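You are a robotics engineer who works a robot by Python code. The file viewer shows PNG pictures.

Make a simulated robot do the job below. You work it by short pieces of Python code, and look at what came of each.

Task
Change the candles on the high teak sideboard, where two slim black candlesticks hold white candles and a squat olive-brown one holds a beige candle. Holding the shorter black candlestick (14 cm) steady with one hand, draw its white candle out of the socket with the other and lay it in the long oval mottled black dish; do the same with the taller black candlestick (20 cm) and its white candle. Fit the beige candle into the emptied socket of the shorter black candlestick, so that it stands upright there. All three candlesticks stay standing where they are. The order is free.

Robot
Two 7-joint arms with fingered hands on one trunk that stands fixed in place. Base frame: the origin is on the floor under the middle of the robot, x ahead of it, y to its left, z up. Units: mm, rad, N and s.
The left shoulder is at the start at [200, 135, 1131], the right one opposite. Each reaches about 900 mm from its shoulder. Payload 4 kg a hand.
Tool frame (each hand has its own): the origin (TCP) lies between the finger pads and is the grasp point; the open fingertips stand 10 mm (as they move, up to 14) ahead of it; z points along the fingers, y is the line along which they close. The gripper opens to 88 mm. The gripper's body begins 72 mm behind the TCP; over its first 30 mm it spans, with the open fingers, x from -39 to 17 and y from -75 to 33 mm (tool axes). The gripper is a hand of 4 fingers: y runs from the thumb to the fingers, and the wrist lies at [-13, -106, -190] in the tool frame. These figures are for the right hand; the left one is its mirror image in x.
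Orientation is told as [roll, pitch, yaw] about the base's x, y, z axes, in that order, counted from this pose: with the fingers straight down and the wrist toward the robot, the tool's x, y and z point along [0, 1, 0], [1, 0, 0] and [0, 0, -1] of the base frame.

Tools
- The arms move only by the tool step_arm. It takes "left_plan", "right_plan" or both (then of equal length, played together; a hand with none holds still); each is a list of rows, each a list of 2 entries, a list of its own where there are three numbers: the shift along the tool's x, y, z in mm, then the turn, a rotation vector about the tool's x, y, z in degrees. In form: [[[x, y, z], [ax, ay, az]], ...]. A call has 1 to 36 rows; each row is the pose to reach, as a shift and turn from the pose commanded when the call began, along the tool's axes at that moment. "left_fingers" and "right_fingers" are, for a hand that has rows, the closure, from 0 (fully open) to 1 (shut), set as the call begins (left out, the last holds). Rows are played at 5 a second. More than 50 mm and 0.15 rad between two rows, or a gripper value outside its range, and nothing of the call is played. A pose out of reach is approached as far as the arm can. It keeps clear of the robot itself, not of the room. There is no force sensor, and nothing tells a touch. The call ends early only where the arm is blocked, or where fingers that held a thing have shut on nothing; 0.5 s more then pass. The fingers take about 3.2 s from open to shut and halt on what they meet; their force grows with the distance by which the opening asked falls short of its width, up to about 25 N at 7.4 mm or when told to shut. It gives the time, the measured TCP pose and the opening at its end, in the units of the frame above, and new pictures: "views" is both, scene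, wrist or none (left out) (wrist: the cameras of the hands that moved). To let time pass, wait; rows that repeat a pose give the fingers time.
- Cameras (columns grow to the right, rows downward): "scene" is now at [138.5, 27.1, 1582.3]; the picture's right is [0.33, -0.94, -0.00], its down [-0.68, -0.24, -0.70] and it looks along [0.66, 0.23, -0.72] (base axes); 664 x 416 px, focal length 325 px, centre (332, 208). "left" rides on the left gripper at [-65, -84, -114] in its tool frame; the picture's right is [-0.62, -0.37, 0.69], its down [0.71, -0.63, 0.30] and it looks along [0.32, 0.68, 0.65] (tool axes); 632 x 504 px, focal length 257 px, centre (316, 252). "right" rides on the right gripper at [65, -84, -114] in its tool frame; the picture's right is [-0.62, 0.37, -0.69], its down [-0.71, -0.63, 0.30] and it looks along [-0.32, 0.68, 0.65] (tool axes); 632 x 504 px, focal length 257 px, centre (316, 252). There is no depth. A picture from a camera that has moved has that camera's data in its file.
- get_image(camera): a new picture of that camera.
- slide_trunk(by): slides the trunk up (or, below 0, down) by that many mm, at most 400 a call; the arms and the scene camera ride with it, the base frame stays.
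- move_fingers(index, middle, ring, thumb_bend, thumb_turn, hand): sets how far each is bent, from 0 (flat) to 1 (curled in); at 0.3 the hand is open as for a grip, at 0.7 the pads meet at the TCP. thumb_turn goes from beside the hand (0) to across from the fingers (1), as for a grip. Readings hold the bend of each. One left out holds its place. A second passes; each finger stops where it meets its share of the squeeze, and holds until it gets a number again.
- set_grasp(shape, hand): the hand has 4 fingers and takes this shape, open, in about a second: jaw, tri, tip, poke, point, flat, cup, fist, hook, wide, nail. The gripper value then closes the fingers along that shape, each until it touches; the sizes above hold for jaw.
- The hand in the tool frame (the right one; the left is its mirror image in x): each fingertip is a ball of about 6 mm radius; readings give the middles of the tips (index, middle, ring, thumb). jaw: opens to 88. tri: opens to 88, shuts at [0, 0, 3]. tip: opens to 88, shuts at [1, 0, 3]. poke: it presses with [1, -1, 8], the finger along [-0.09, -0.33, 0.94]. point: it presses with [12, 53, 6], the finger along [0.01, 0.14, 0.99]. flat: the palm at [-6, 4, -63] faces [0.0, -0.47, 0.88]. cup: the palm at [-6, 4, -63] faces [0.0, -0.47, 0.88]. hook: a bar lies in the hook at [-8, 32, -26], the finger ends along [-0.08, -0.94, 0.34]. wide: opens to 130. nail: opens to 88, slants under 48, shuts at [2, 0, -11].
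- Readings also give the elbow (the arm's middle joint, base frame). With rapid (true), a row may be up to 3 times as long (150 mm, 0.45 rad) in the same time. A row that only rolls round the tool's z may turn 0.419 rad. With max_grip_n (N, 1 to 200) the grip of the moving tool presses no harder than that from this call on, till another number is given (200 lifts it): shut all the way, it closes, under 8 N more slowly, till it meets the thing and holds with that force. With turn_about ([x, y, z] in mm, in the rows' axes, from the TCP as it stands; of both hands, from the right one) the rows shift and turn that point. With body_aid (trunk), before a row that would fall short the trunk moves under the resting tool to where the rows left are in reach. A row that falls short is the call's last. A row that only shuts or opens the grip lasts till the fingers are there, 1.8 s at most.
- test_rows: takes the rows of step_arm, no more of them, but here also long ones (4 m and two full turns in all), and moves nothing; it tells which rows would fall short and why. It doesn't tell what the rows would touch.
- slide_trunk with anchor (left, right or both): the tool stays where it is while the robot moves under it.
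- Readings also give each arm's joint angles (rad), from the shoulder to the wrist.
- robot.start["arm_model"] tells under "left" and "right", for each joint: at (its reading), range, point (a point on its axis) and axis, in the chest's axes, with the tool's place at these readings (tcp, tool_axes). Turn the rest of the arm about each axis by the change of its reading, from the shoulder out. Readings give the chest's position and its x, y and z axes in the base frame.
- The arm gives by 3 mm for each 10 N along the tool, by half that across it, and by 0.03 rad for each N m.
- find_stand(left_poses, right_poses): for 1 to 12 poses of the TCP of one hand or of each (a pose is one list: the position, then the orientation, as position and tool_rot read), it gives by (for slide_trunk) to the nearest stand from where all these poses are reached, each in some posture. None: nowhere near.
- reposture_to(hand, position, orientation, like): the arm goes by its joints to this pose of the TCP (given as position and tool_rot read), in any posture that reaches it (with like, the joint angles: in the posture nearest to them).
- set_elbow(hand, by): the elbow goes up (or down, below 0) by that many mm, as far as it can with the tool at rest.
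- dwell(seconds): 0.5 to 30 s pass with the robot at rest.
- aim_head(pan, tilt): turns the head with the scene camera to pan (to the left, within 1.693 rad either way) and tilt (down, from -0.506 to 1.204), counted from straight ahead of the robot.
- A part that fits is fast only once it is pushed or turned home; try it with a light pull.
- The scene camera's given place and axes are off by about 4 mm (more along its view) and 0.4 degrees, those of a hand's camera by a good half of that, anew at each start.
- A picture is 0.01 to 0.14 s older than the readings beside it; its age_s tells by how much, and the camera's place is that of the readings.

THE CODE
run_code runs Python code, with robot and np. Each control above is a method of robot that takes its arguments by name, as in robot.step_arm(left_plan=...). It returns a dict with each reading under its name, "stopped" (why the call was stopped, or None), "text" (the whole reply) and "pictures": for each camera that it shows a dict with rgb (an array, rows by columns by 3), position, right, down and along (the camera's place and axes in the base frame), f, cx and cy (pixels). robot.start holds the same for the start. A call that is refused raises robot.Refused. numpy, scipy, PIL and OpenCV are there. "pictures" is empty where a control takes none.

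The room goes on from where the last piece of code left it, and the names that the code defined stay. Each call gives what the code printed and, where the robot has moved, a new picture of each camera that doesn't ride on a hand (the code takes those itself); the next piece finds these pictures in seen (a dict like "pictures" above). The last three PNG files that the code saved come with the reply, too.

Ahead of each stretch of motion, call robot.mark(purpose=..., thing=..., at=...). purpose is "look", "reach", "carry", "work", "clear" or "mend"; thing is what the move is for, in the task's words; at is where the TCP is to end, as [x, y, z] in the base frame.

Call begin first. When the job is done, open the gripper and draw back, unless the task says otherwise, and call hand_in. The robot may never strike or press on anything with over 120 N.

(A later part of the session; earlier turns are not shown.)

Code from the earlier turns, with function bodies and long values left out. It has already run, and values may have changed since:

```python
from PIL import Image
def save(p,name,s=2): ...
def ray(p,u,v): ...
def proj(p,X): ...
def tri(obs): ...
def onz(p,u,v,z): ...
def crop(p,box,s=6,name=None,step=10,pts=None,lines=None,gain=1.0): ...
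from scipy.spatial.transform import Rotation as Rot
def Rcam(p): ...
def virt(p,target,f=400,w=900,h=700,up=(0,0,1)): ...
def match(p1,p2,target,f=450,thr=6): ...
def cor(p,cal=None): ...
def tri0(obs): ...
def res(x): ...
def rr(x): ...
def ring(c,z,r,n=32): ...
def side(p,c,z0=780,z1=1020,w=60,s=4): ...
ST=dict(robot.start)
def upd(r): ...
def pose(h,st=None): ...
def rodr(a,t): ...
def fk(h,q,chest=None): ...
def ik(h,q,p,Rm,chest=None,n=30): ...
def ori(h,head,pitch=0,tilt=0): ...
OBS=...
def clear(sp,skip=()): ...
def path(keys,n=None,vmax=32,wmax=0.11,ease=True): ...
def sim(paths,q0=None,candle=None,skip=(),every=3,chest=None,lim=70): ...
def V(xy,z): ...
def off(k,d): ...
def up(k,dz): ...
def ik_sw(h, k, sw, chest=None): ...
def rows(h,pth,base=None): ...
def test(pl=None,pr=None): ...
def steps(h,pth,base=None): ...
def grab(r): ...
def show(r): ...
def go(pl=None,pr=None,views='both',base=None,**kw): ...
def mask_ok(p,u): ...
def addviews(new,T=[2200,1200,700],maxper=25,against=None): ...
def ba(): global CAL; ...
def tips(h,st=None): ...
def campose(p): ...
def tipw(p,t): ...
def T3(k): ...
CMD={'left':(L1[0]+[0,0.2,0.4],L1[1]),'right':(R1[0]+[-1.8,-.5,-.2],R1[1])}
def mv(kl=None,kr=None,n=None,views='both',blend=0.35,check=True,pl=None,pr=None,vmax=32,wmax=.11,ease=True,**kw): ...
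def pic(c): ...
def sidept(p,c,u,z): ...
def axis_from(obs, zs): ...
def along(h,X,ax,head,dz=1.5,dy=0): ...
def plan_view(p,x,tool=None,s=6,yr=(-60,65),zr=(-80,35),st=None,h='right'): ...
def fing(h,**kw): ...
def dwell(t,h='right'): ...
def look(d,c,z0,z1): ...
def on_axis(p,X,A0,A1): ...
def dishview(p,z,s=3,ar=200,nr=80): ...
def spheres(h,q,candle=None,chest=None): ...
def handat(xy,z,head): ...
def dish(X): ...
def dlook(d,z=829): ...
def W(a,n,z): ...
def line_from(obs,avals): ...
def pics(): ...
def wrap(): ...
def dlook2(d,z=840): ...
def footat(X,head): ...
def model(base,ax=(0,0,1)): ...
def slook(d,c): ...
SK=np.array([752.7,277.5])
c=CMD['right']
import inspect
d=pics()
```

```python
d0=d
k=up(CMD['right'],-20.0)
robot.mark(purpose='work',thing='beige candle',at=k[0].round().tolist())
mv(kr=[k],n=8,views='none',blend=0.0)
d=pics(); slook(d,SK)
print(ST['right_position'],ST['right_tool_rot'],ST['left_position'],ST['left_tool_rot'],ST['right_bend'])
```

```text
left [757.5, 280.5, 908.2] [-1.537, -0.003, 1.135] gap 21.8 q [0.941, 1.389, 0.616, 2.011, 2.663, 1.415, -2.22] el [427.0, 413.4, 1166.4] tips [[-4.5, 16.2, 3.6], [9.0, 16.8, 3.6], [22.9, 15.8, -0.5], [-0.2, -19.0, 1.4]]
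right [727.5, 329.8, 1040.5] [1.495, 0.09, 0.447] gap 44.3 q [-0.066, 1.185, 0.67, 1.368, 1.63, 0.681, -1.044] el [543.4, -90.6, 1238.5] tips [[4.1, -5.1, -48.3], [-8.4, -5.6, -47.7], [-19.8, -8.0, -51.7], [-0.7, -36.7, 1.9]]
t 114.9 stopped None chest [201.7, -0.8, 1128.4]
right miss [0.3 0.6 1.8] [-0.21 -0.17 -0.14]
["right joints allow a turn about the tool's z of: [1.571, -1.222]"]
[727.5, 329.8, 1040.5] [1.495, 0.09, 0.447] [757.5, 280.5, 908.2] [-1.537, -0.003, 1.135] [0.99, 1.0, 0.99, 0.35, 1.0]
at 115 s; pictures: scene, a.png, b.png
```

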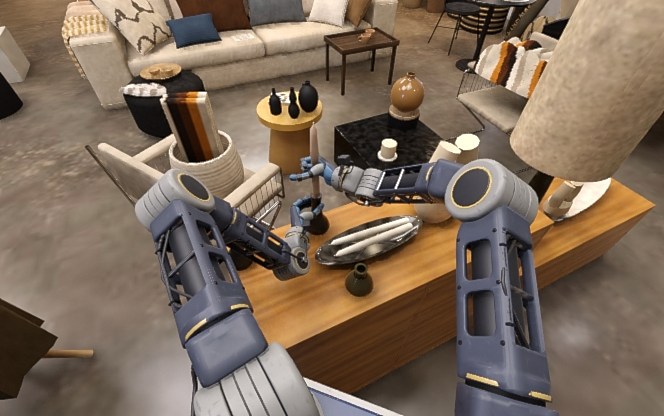

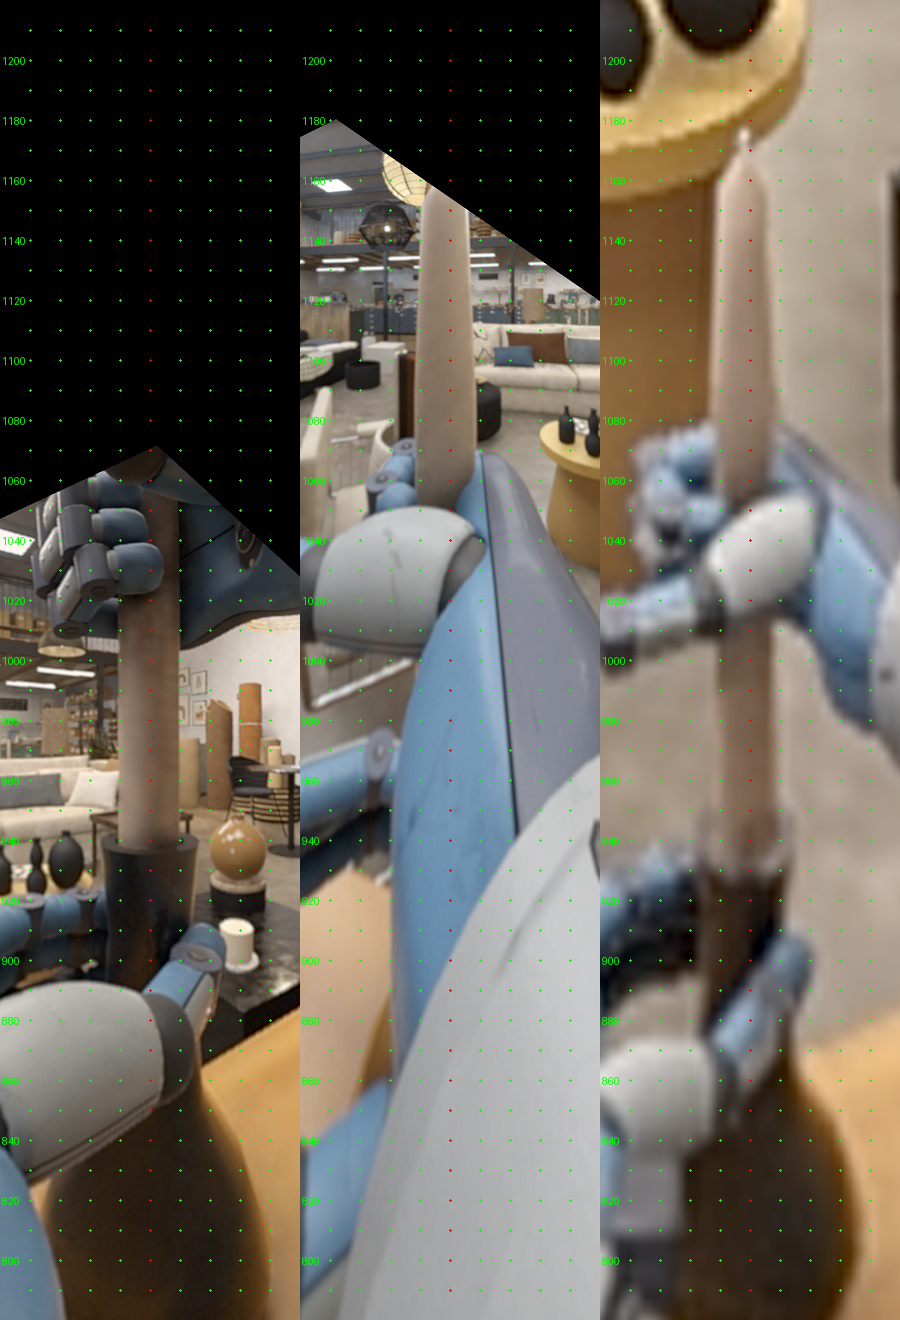

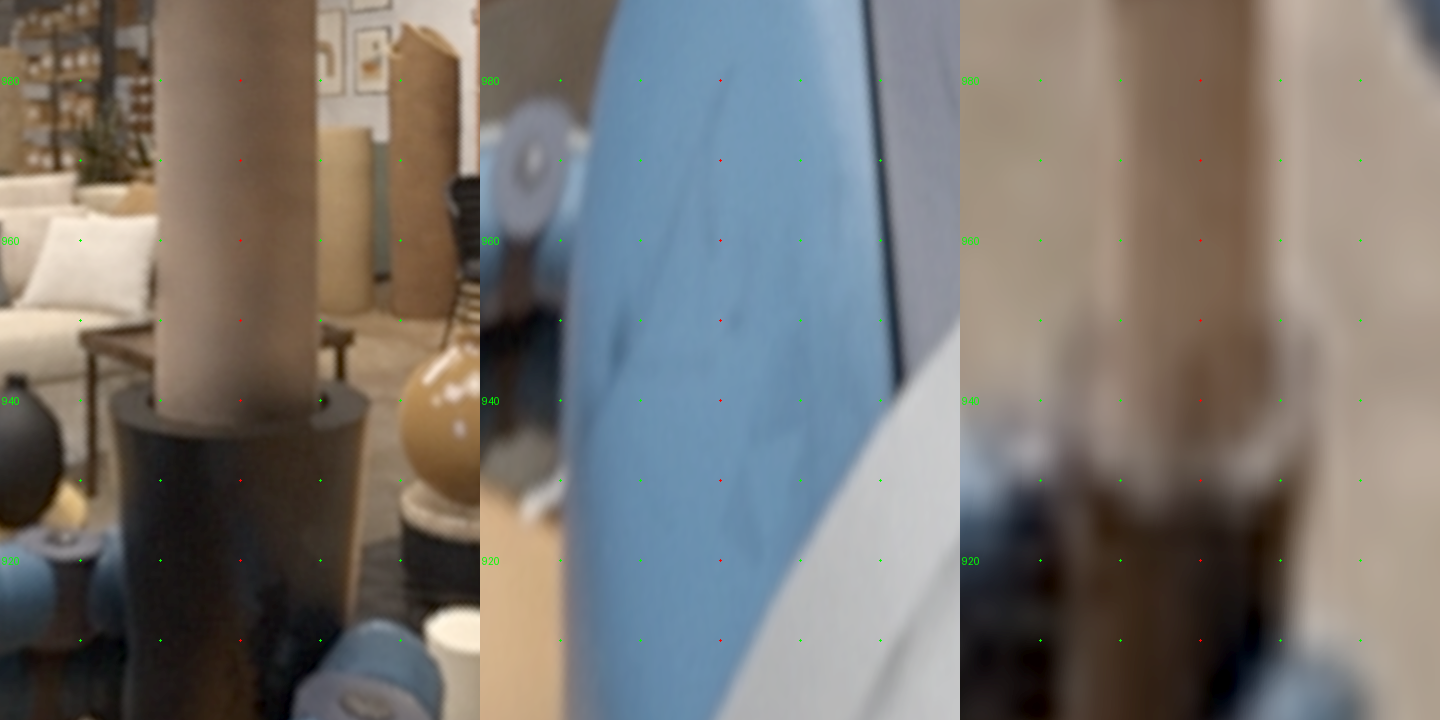

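```python
d1=d
k=up(CMD['right'],-4.0)
robot.mark(purpose='work',thing='beige candle',at=k[0].round().tolist())
mv(kr=[k],n=3,views='none',blend=0.0)
d=pics(); slook(d,SK)
print(ST['right_position'],ST['right_tool_rot'],ST['left_position'],ST['left_tool_rot'],ST['right_bend'])
Image.fromarray(np.hstack([side(cor(q['scene']),SK,1130,1200,20,8) for q in (d0,d1,d)]+[side(cor(q['right']),SK,1130,1200,20,8) for q in (d0,d1,d)])).save('c.png')
```

```text
left [757.4, 280.4, 908.1] [-1.537, -0.003, 1.135] gap 22.0 q [0.941, 1.389, 0.616, 2.011, 2.663, 1.415, -2.22] el [429.2, 413.2, 1164.3] tips [[-4.5, 16.2, 3.6], [9.0, 16.8, 3.6], [22.9, 15.8, -0.5], [-0.2, -19.0, 1.4]]
right [725.3, 329.6, 1039.1] [1.49, 0.083, 0.448] gap 44.3 q [-0.066, 1.187, 0.668, 1.368, 1.632, 0.681, -1.052] el [543.4, -90.6, 1238.5] tips [[4.1, -5.1, -48.3], [-8.4, -5.6, -47.7], [-19.8, -8.0, -51.7], [0.0, -36.3, 2.2]]
t 115.9 stopped None chest [201.5, -0.9, 1128.4]
right miss [-1.9  0.4  4.4] [-0.29 -0.66 -0.06]
["right joints allow a turn about the tool's z of: [1.571, -1.222]"]
[725.3, 329.6, 1039.1] [1.49, 0.083, 0.448] [757.4, 280.4, 908.1] [-1.537, -0.003, 1.135] [1.0, 1.0, 0.99, 0.37, 1.0]
at 116 s; pictures: scene, a.png, b.png, c.png
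```

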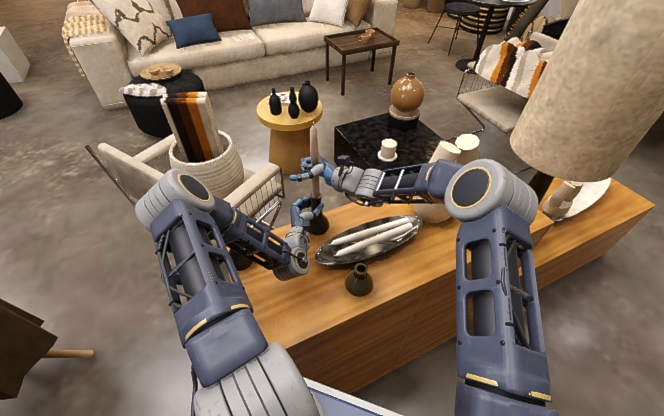

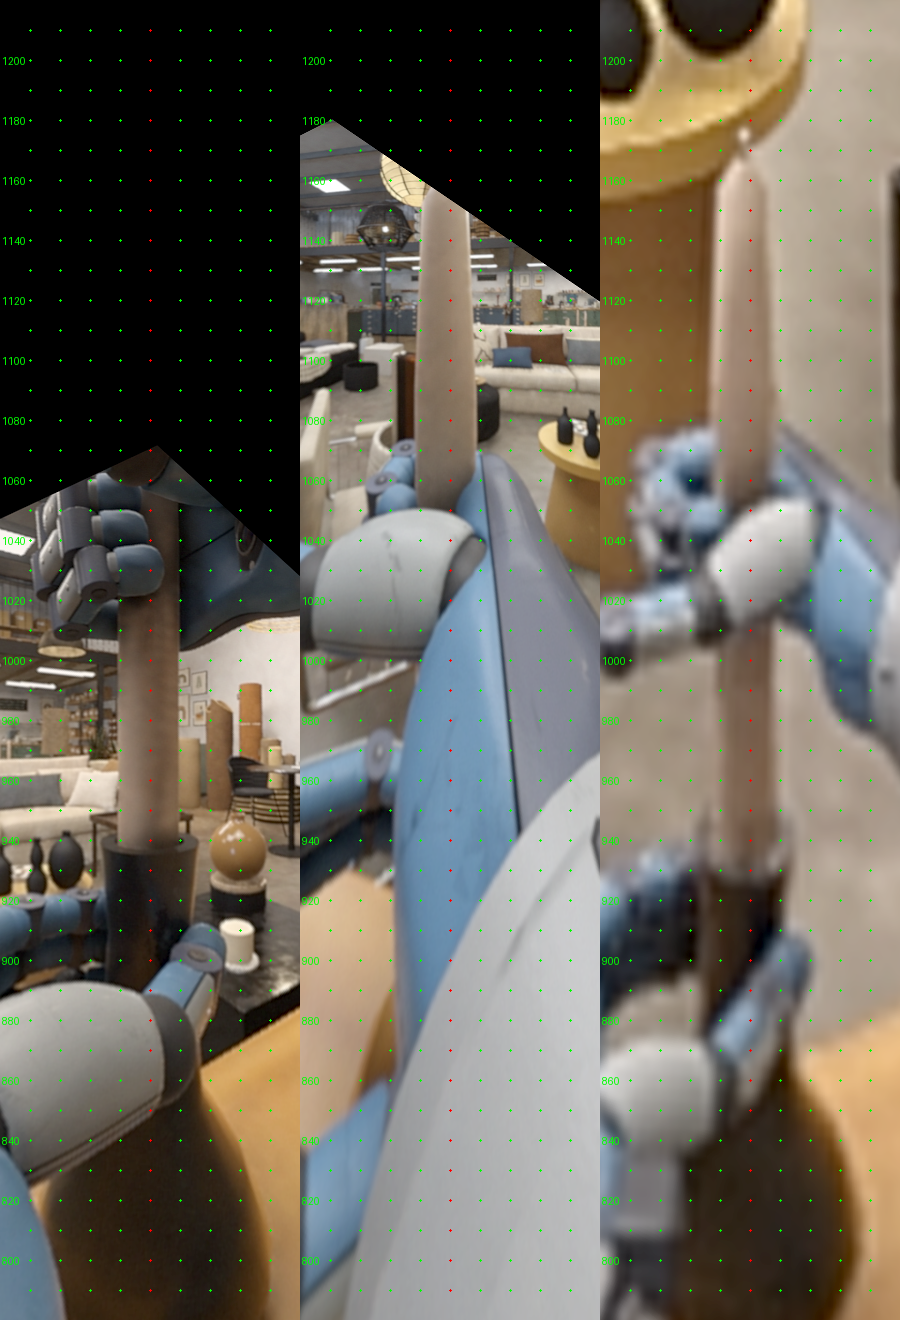

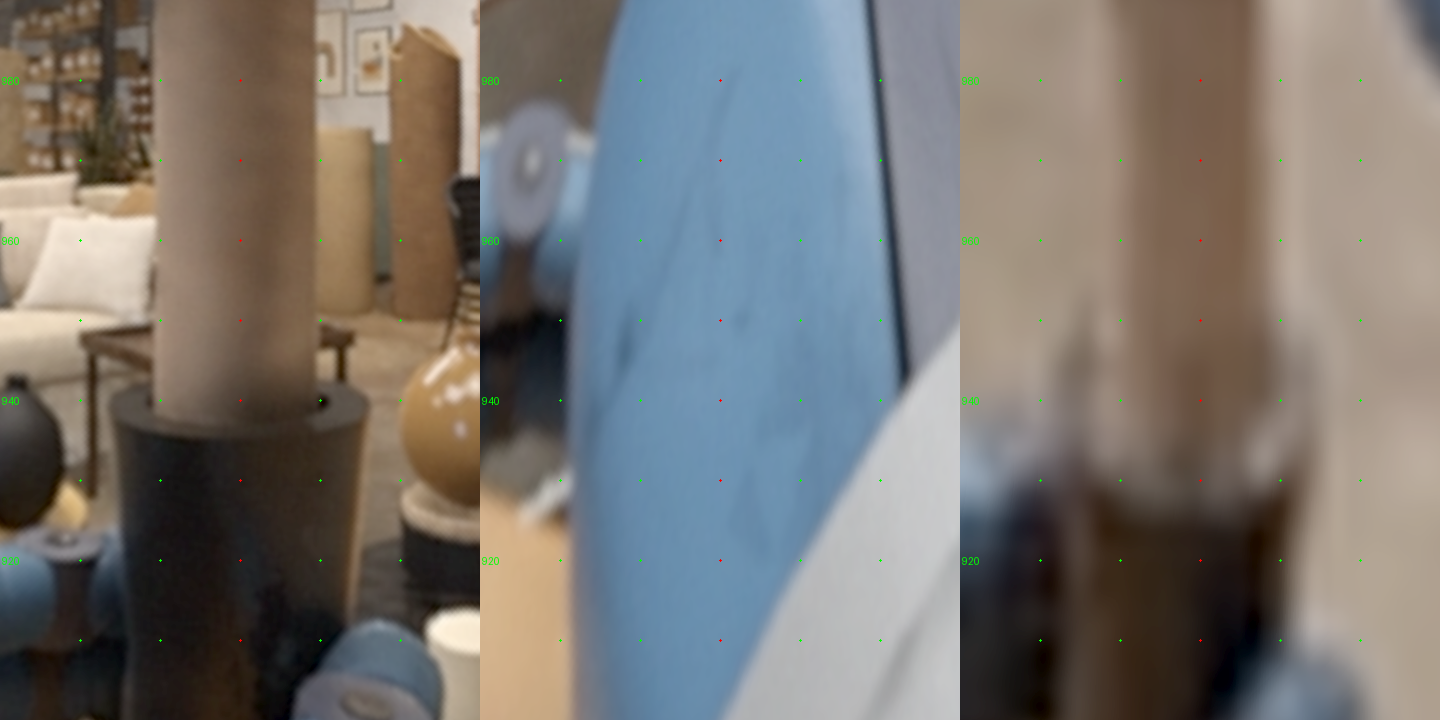

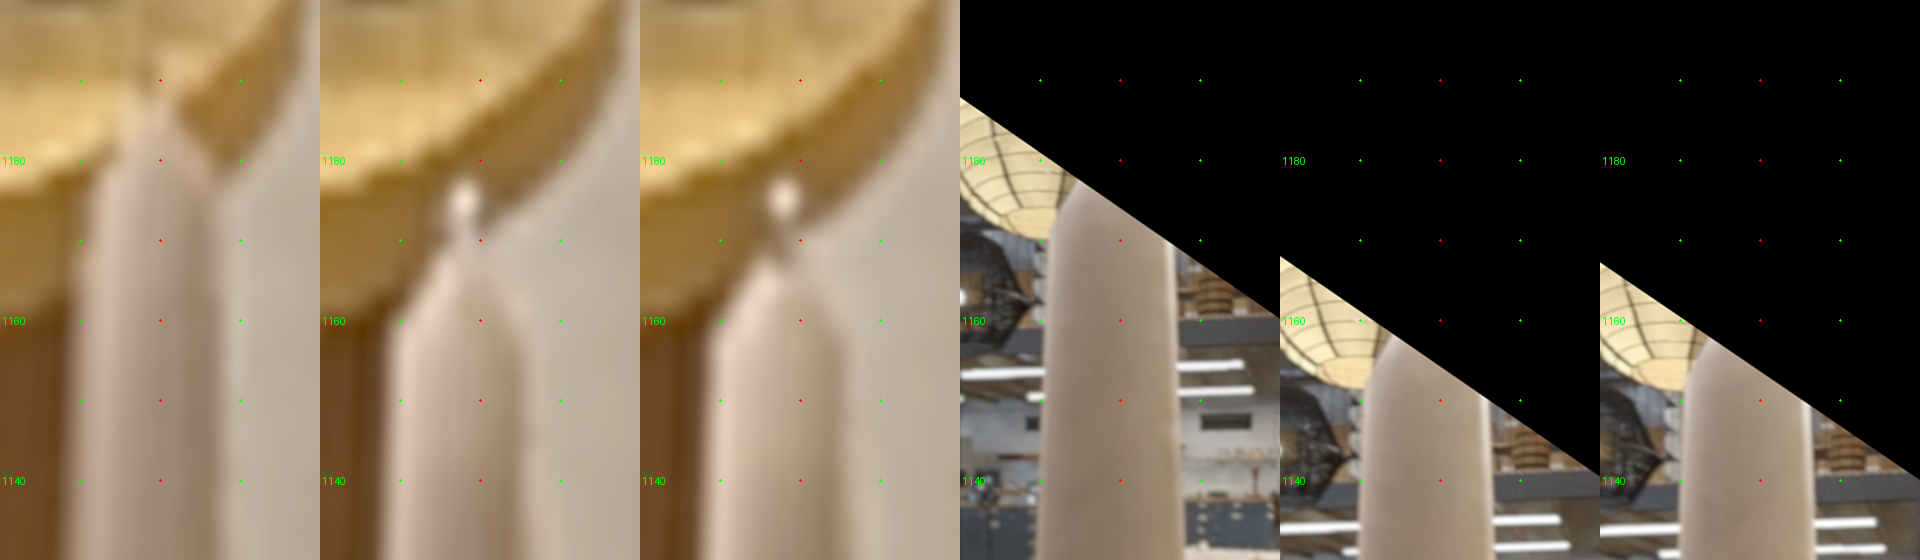

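```python
d2=d
k=up(CMD['right'],6.0)
robot.mark(purpose='work',thing='beige candle',at=k[0].round().tolist())
mv(kr=[k],n=3,views='none',blend=0.0)
d=pics(); slook(d,SK)
print(ST['right_position'],ST['right_tool_rot'],ST['left_position'],ST['left_tool_rot'],ST['right_bend'])
Image.fromarray(np.hstack([side(cor(q['scene']),SK,1130,1200,20,8) for q in (d1,d2,d)]+[side(cor(q['left']),SK,990,1060,20,8) for q in (d1,d2,d)])).save('c.png')
```

```text
left [757.3, 280.5, 908.3] [-1.537, -0.003, 1.135] gap 22.1 q [0.941, 1.388, 0.616, 2.012, 2.663, 1.417, -2.22] el [429.3, 409.3, 1166.4] tips [[-4.5, 16.2, 3.6], [9.0, 16.8, 3.6], [22.9, 15.8, -0.5], [-0.2, -19.0, 1.4]]
right [725.9, 328.2, 1041.6] [1.499, 0.086, 0.45] gap 44.2 q [-0.065, 1.185, 0.672, 1.372, 1.632, 0.682, -1.047] el [544.4, -89.3, 1239.5] tips [[4.1, -5.1, -48.3], [-8.4, -5.6, -47.7], [-20.0, -8.0, -51.3], [0.0, -36.5, 2.5]]
t 117.0 stopped None chest [201.8, -0.7, 1128.2]
right miss [-1.3 -1.   0.9] [ 0.1  -0.28  0.01]
["right joints allow a turn about the tool's z of: [1.571, -1.222]"]
[725.9, 328.2, 1041.6] [1.499, 0.086, 0.45] [757.3, 280.5, 908.3] [-1.537, -0.003, 1.135] [1.0, 1.0, 0.99, 0.35, 1.0]
at 117 s; pictures: scene, a.png, b.png, c.png
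```

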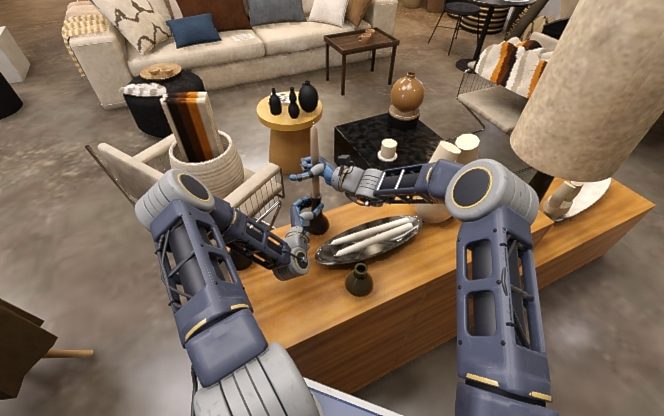

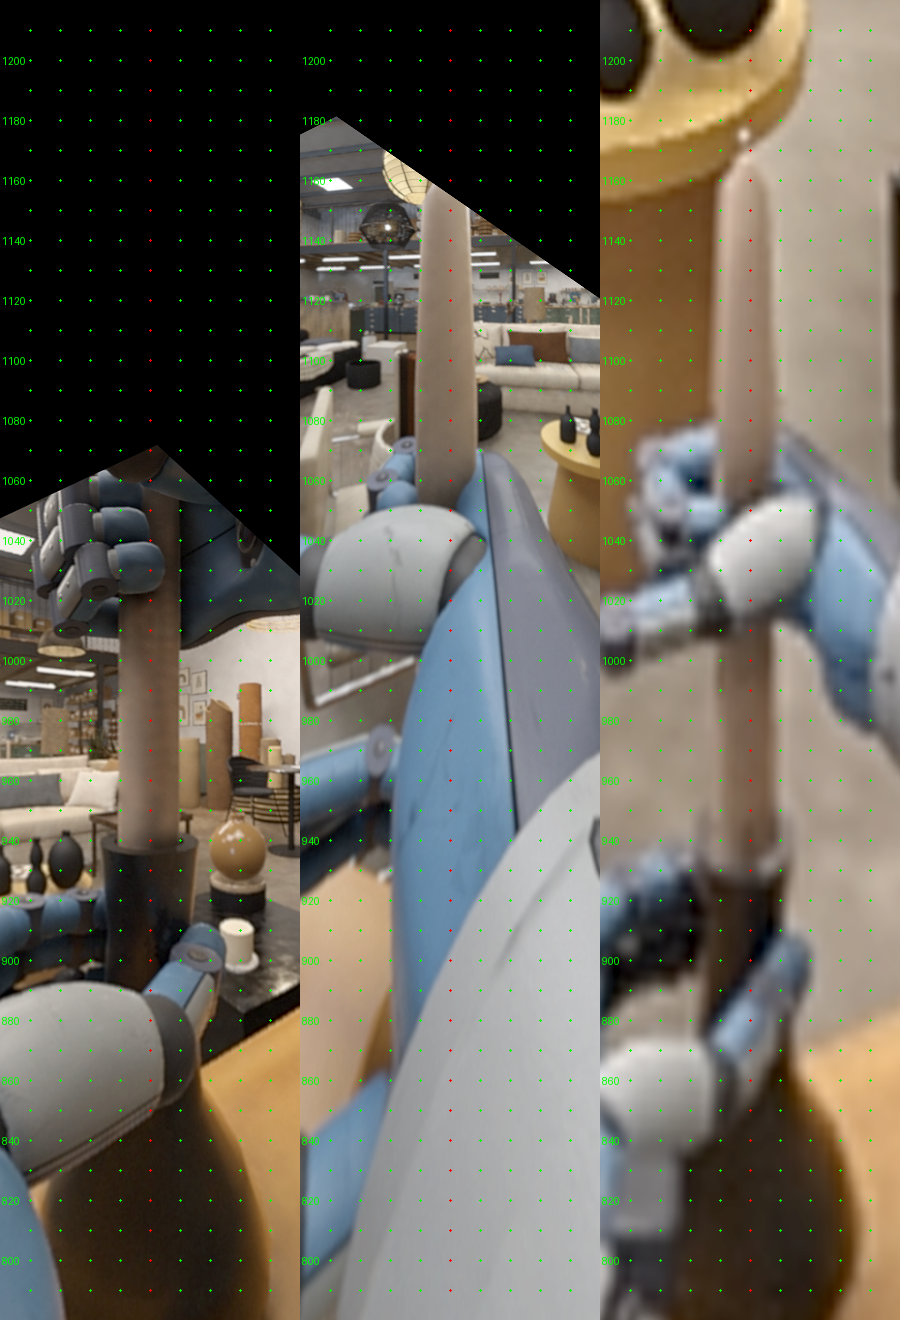

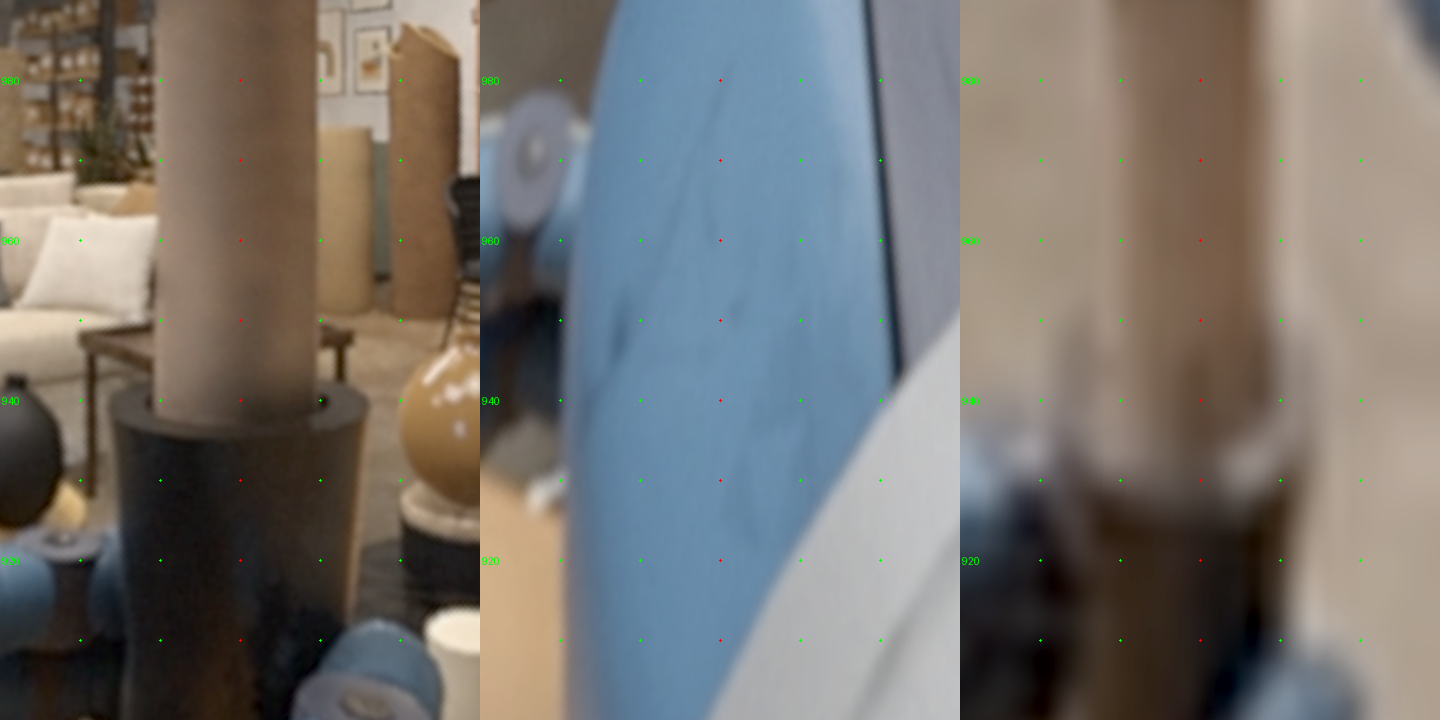

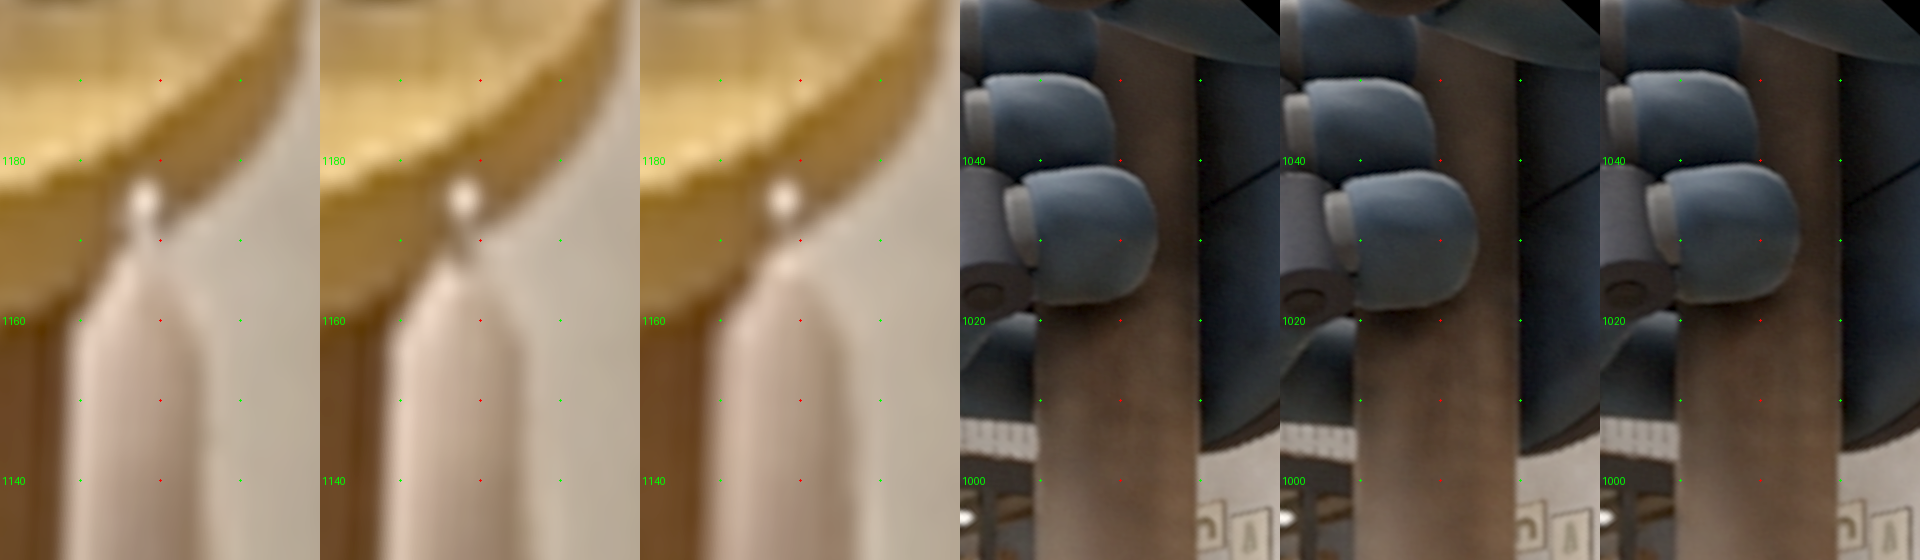

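```python
d3=d
robot.mark(purpose='clear',thing='beige candle',at=CMD['right'][0].round().tolist())
fing('right',index=0.35,middle=0.35,ring=0.35)
for i in range(6):
    if max(ST['right_bend'][:3])<0.56: break
    dwell(0.6)
d=pics(); slook(d,SK)
Image.fromarray(np.hstack([d['left']['rgb'],d['right']['rgb']])).save('c.png')
```

```text
118.2 None [0.86, 0.84, 0.84, 0.37, 1.0] 32.8 [[7.0, -1.7, -29.7], [-7.4, -0.9, -27.4], [-22.3, -3.9, -30.4], [0.0, -35.7, 1.8]] [725.8, 328.2, 1041.3]
118.8 [0.78, 0.75, 0.76, 0.35, 1.0] 33.2 [[4.0, 5.5, -20.7], [-8.4, 9.5, -14.9], [-23.2, 5.5, -19.1], [0.5, -37.4, 2.3]] [725.9, 328.2, 1041.3]
119.4 [0.74, 0.58, 0.64, 0.48, 0.99] 35.0 [[4.1, 11.4, -13.7], [-8.6, 26.2, -7.4], [-23.2, 19.9, -10.6], [0.8, -35.9, 2.3]] [725.9, 328.2, 1041.3]
120.0 [0.71, 0.48, 0.54, 0.46, 0.99] 37.0 [[4.9, 14.5, -6.6], [-8.4, 32.7, -1.8], [-22.7, 27.6, -5.9], [0.8, -35.9, 2.3]] [725.8, 328.2, 1041.3]
120.6 [0.63, 0.4, 0.46, 0.45, 0.99] 41.3 [[5.2, 19.5, -2.6], [-9.6, 38.6, 1.9], [-23.0, 34.3, -1.8], [0.0, -37.0, 1.7]] [725.8, 328.2, 1041.3]
121.2 [0.55, 0.35, 0.4, 0.45, 0.99] 46.3 [[5.1, 24.6, 1.3], [-9.2, 44.7, 3.0], [-23.2, 40.0, -1.0], [0.0, -37.0, 1.7]] [725.8, 328.2, 1041.3]
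at 121 s; pictures: scene, a.png, b.png, c.png
```

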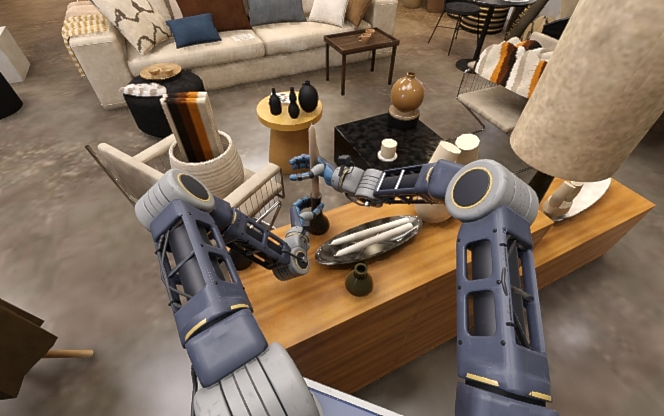

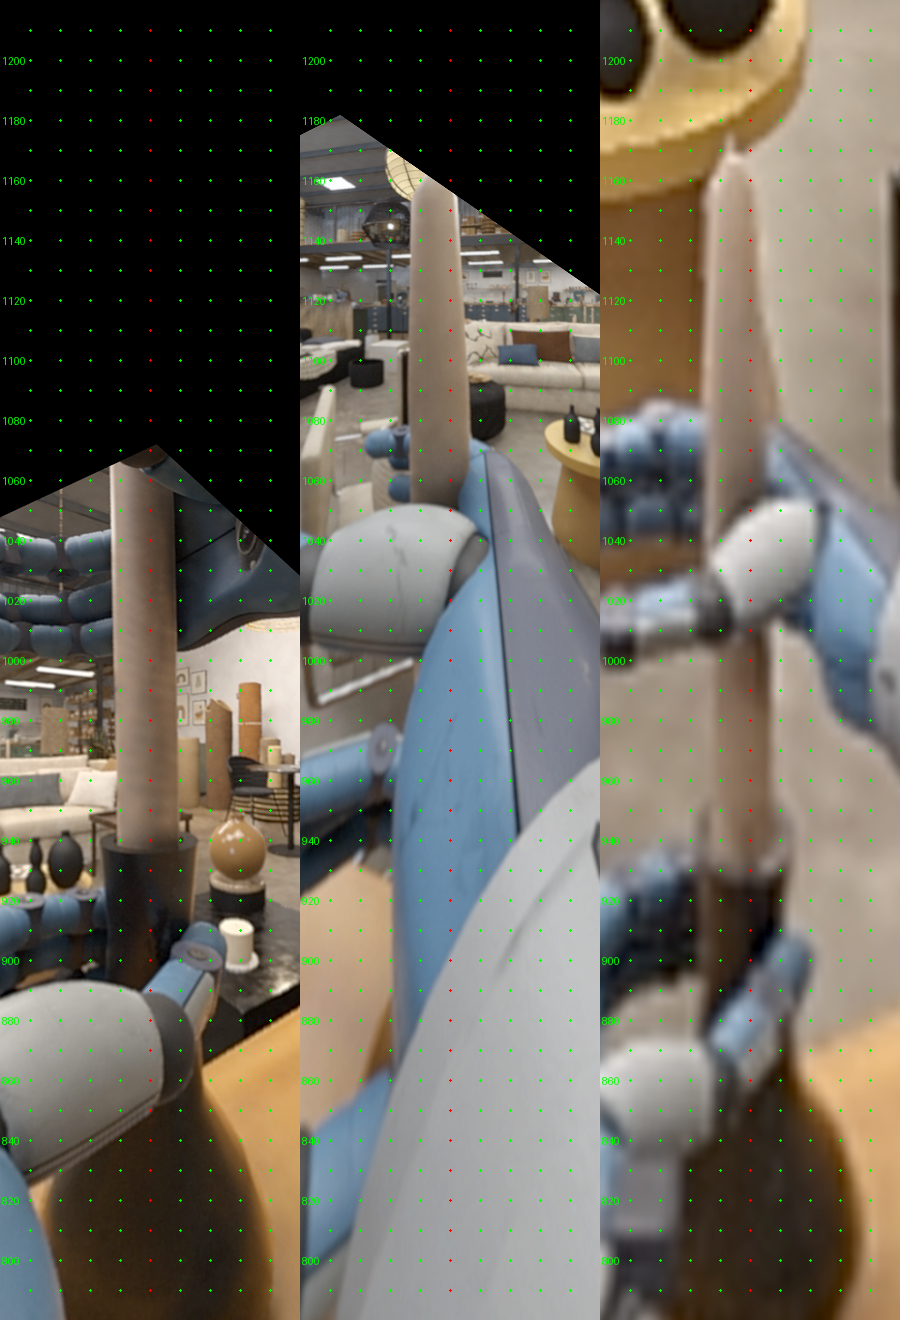

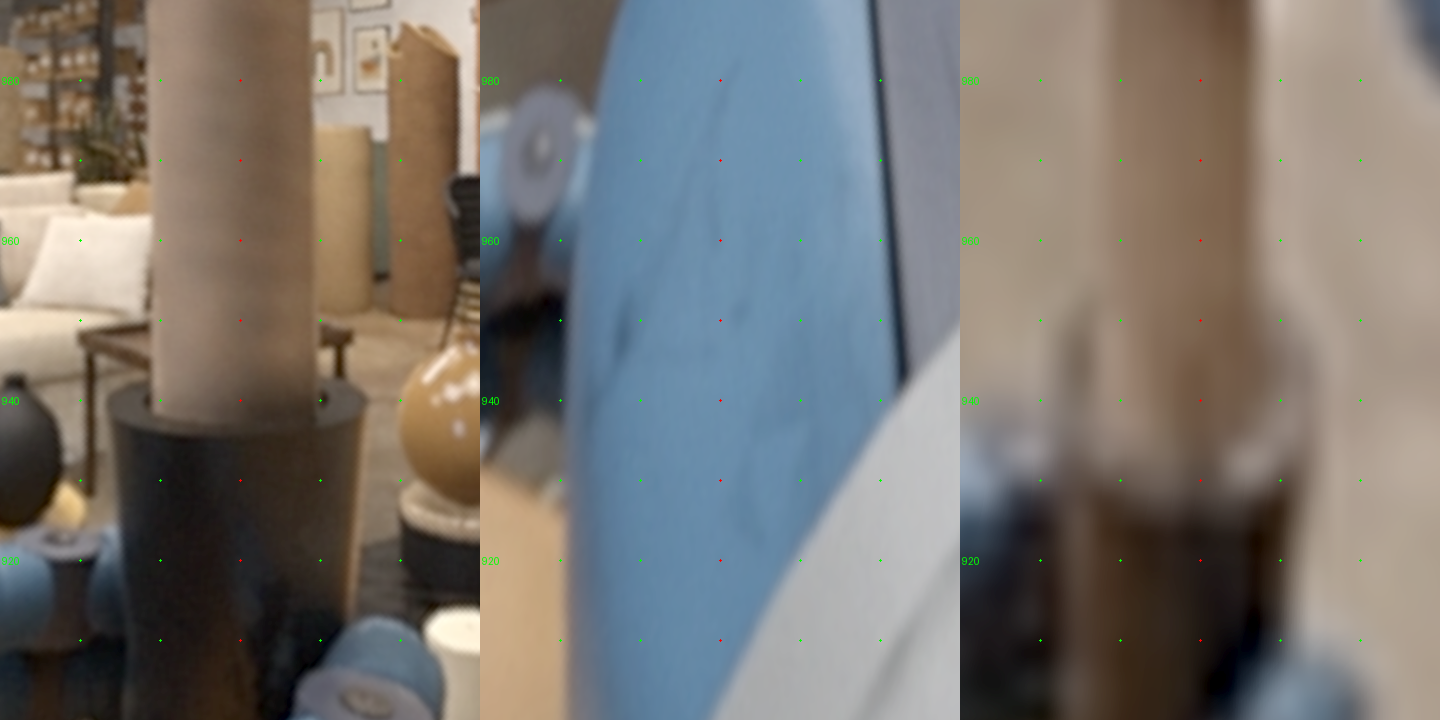

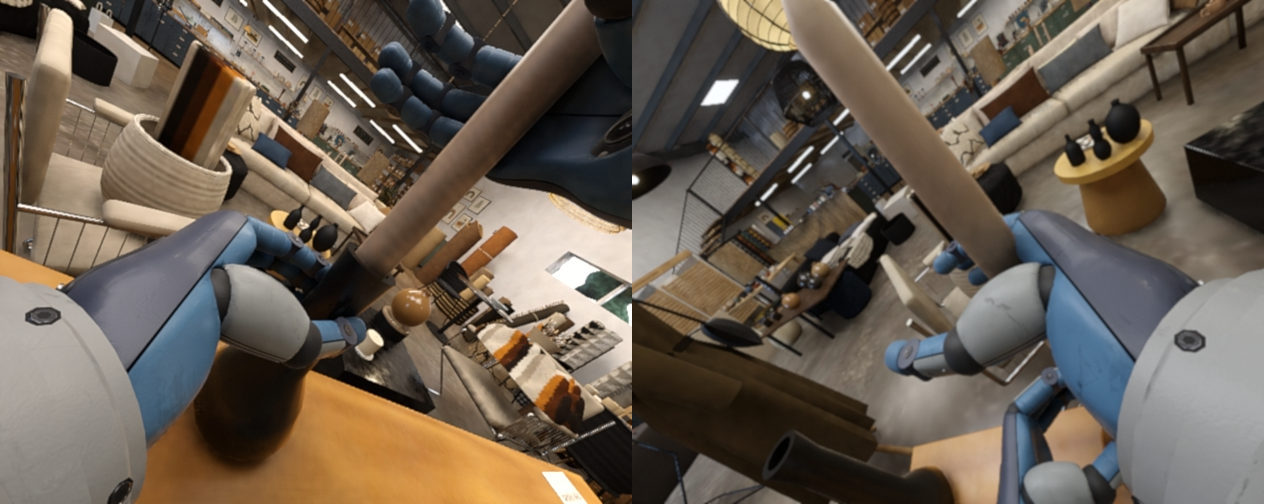

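```python
print(OBS)
c=CMD['right']
k1=(c[0]+np.r_[(-c[1][:2,2]/np.linalg.norm(c[1][:2,2]))*85,4],c[1])
k2=(k1[0]+[-25,-55,25],c[1])
k3=(np.array([690,150,1095.]),Rot.from_euler('z',-14,degrees=True).as_matrix()@c[1])
pr=path([c,k1,k2,k3],vmax=22)
print(len(pr),[p[0].round() for p in pr])
q=sim({'right':pr},every=2)
for p in pr: print((p[1].T@(np.r_[SK,p[0][2]]-p[0])).round(),end=' ')
print(robot.test_rows(right_plan=rows('right',pr,c))['text'])
```

```text
{'tall': (array([561., 440.]), 800, 985, 16), 'tallb': (array([561., 440.]), 810, 815, 38), 'short': (array([771.5, 272.2]), 800, 925, 16), 'shortb': (array([771.5, 272.2]), 810, 815, 38), 'olive': (array([592. ,  94.8]), 800, 865, 17), 'oliveb': (array([592. ,  94.8]), 810, 820, 38), 'vase': (array([908., -32.]), 800, 1045, 36), 'vase2': (array([965., -95.]), 800, 1045, 40), 'vaseb': (array([925., -55.]), 830, 860, 58), 'dish0': (array([827.76112154,  21.72961121]), 800, 800, 52), 'dish1': (array([784.83765298,  63.65306343]), 800, 800, 52), 'dish2': (array([741.91418441, 105.57651566]), 800, 800, 52), 'dish3': (array([698.99071584, 147.49996788]), 800, 800, 52), 'dish4': (array([656.06724727, 189.4234201 ]), 800, 800, 52)}
13 [array([ 732.,  324., 1041.]), array([ 743.,  311., 1041.]), array([ 755.,  292., 1042.]), array([ 762.,  273., 1043.]), array([ 765.,  255., 1044.]), array([ 761.,  236., 1049.]), array([ 753.,  218., 1058.]), array([ 742.,  201., 1068.]), array([ 731.,  186., 1076.]), array([ 717.,  172., 1083.]), array([ 703.,  160., 1089.]), array([ 694.,  153., 1093.]), array([ 690.,  150., 1095.])]
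0 r [ 732.  324. 1041.] q [-0.06  1.19  0.66  1.35  1.6   0.69 -1.01] el [ 544.  -91. 1235.] err 0 dq 0.04
2 r [ 755.  292. 1042.] q [-0.03  1.19  0.62  1.3   1.52  0.75 -0.91] el [ 546. -104. 1234.] err 0 dq 0.05
4 r [ 765.  255. 1044.] q [ 0.03  1.17  0.6   1.32  1.48  0.81 -0.88] el [ 545. -125. 1240.] err 0 dq 0.03
6 r [ 753.  218. 1058.] q [ 0.11  1.1   0.6   1.44  1.48  0.84 -0.91] el [ 536. -153. 1264.] err 0 dq 0.07
8 r [ 731.  186. 1076.] q [ 0.21  1.01  0.62  1.61  1.52  0.85 -0.98] el [ 520. -181. 1294.] err 0 dq 0.09
10 r [ 703.  160. 1089.] q [ 0.33  0.91  0.7   1.87  1.8   0.8  -1.25] el [ 494. -211. 1328.] err 0 dq 0.16
12 r [ 690.  150. 1095.] q [ 0.36  0.85  0.71  1.99  1.98  0.81 -1.4 ] el [ 480. -217. 1345.] err 0 dq 0.05
  clear {('right', 'short'): (63, 'hand', 0), 'self': (82, 'fing', 'fing', 0)}
[ -4.  -2. -50.] [ -3.  -6. -34.] [ -2.  -8. -12.] [-0. -6.  8.] [ 2. -1. 26.] [ 4. 10. 41.] [ 6. 26. 53.] [ 8. 43. 64.] [11. 58. 73.] [13. 71. 85.] [14. 80. 98.] [ 15.  85. 107.] [ 16.  87. 111.] every row is in reach
right fingertips at the last pose, as now bent (base frame): [[714.0, 156.0, 1098.0], [731.0, 161.0, 1082.0], [727.0, 155.0, 1069.0], [653.0, 144.0, 1098.0]]
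at 121 s; pictures: scene
```

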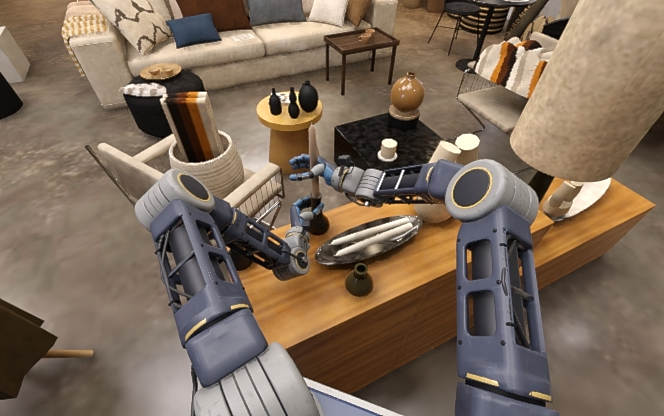

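```python
b=np.r_[-c[1][:2,2]/np.linalg.norm(c[1][:2,2]),0]
ks=[(c[0]+b*s+[0,0,z],c[1]) for s,z in((30,0),(60,2),(90,6))]
ks+=[(np.array([752,195,1070.]),Rot.from_euler('z',-5,degrees=True).as_matrix()@c[1]),(np.array([700,140,1090.]),Rot.from_euler('z',-16,degrees=True).as_matrix()@c[1])]
pr=path([c]+ks,vmax=22)
for p in pr: print((p[1].T@(np.r_[SK,p[0][2]]-p[0])).round(),end=' ')
q=sim({'right':pr},every=20)
robot.mark(purpose='clear',thing='beige candle',at=pr[-1][0].round().tolist())
mv(pr=pr,views='none')
d=pics(); slook(d,SK)
Image.fromarray(np.hstack([d['left']['rgb'],d['right']['rgb']])).save('c.png')
```

```text
[ -4.   0. -52.] [ -3.   0. -37.] [ -1.   0. -16.] [ 0. -0.  6.] [ 2. -1. 28.] [ 4.  7. 45.] [ 6. 18. 61.] [ 8. 29. 76.] [10. 40. 90.] [ 12.  53. 103.] [ 14.  64. 115.] [ 15.  72. 122.] [ 16.  75. 126.] 12 r [ 700.  140. 1090.] q [ 0.38  0.87  0.71  1.99  2.    0.81 -1.42] el [ 482. -222. 1341.] err 0 dq 0.03
  clear {('right', 'short'): (63, 'hand', 0), 'self': (81, 'fing', 'fing', 0)}
left [757.3, 280.4, 908.4] [-1.537, -0.004, 1.134] gap 21.9 q [0.941, 1.389, 0.616, 2.012, 2.663, 1.417, -2.22] el [429.3, 409.3, 1166.4] tips [[-4.5, 16.2, 3.6], [9.0, 15.7, 2.2], [22.9, 15.8, -0.5], [0.0, -18.6, 2.8]]
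right [701.0, 138.3, 1089.9] [1.498, 0.089, 0.176] gap 66.3 q [0.377, 0.862, 0.698, 1.986, 1.986, 0.819, -1.41] el [481.4, -222.1, 1341.9] tips [[5.1, 44.5, 3.2], [-9.2, 44.7, 3.0], [-22.9, 45.6, 0.3], [0.0, -37.0, 1.7]]
t 124.2 stopped None chest [201.7, -0.9, 1128.3]
right miss [ 1.  -1.7 -0.1] [-0.07 -0.14  0.32]
["right joints allow a turn about the tool's z of: [0.524, -3.491]"]
at 124 s; pictures: scene, a.png, b.png, c.png
```

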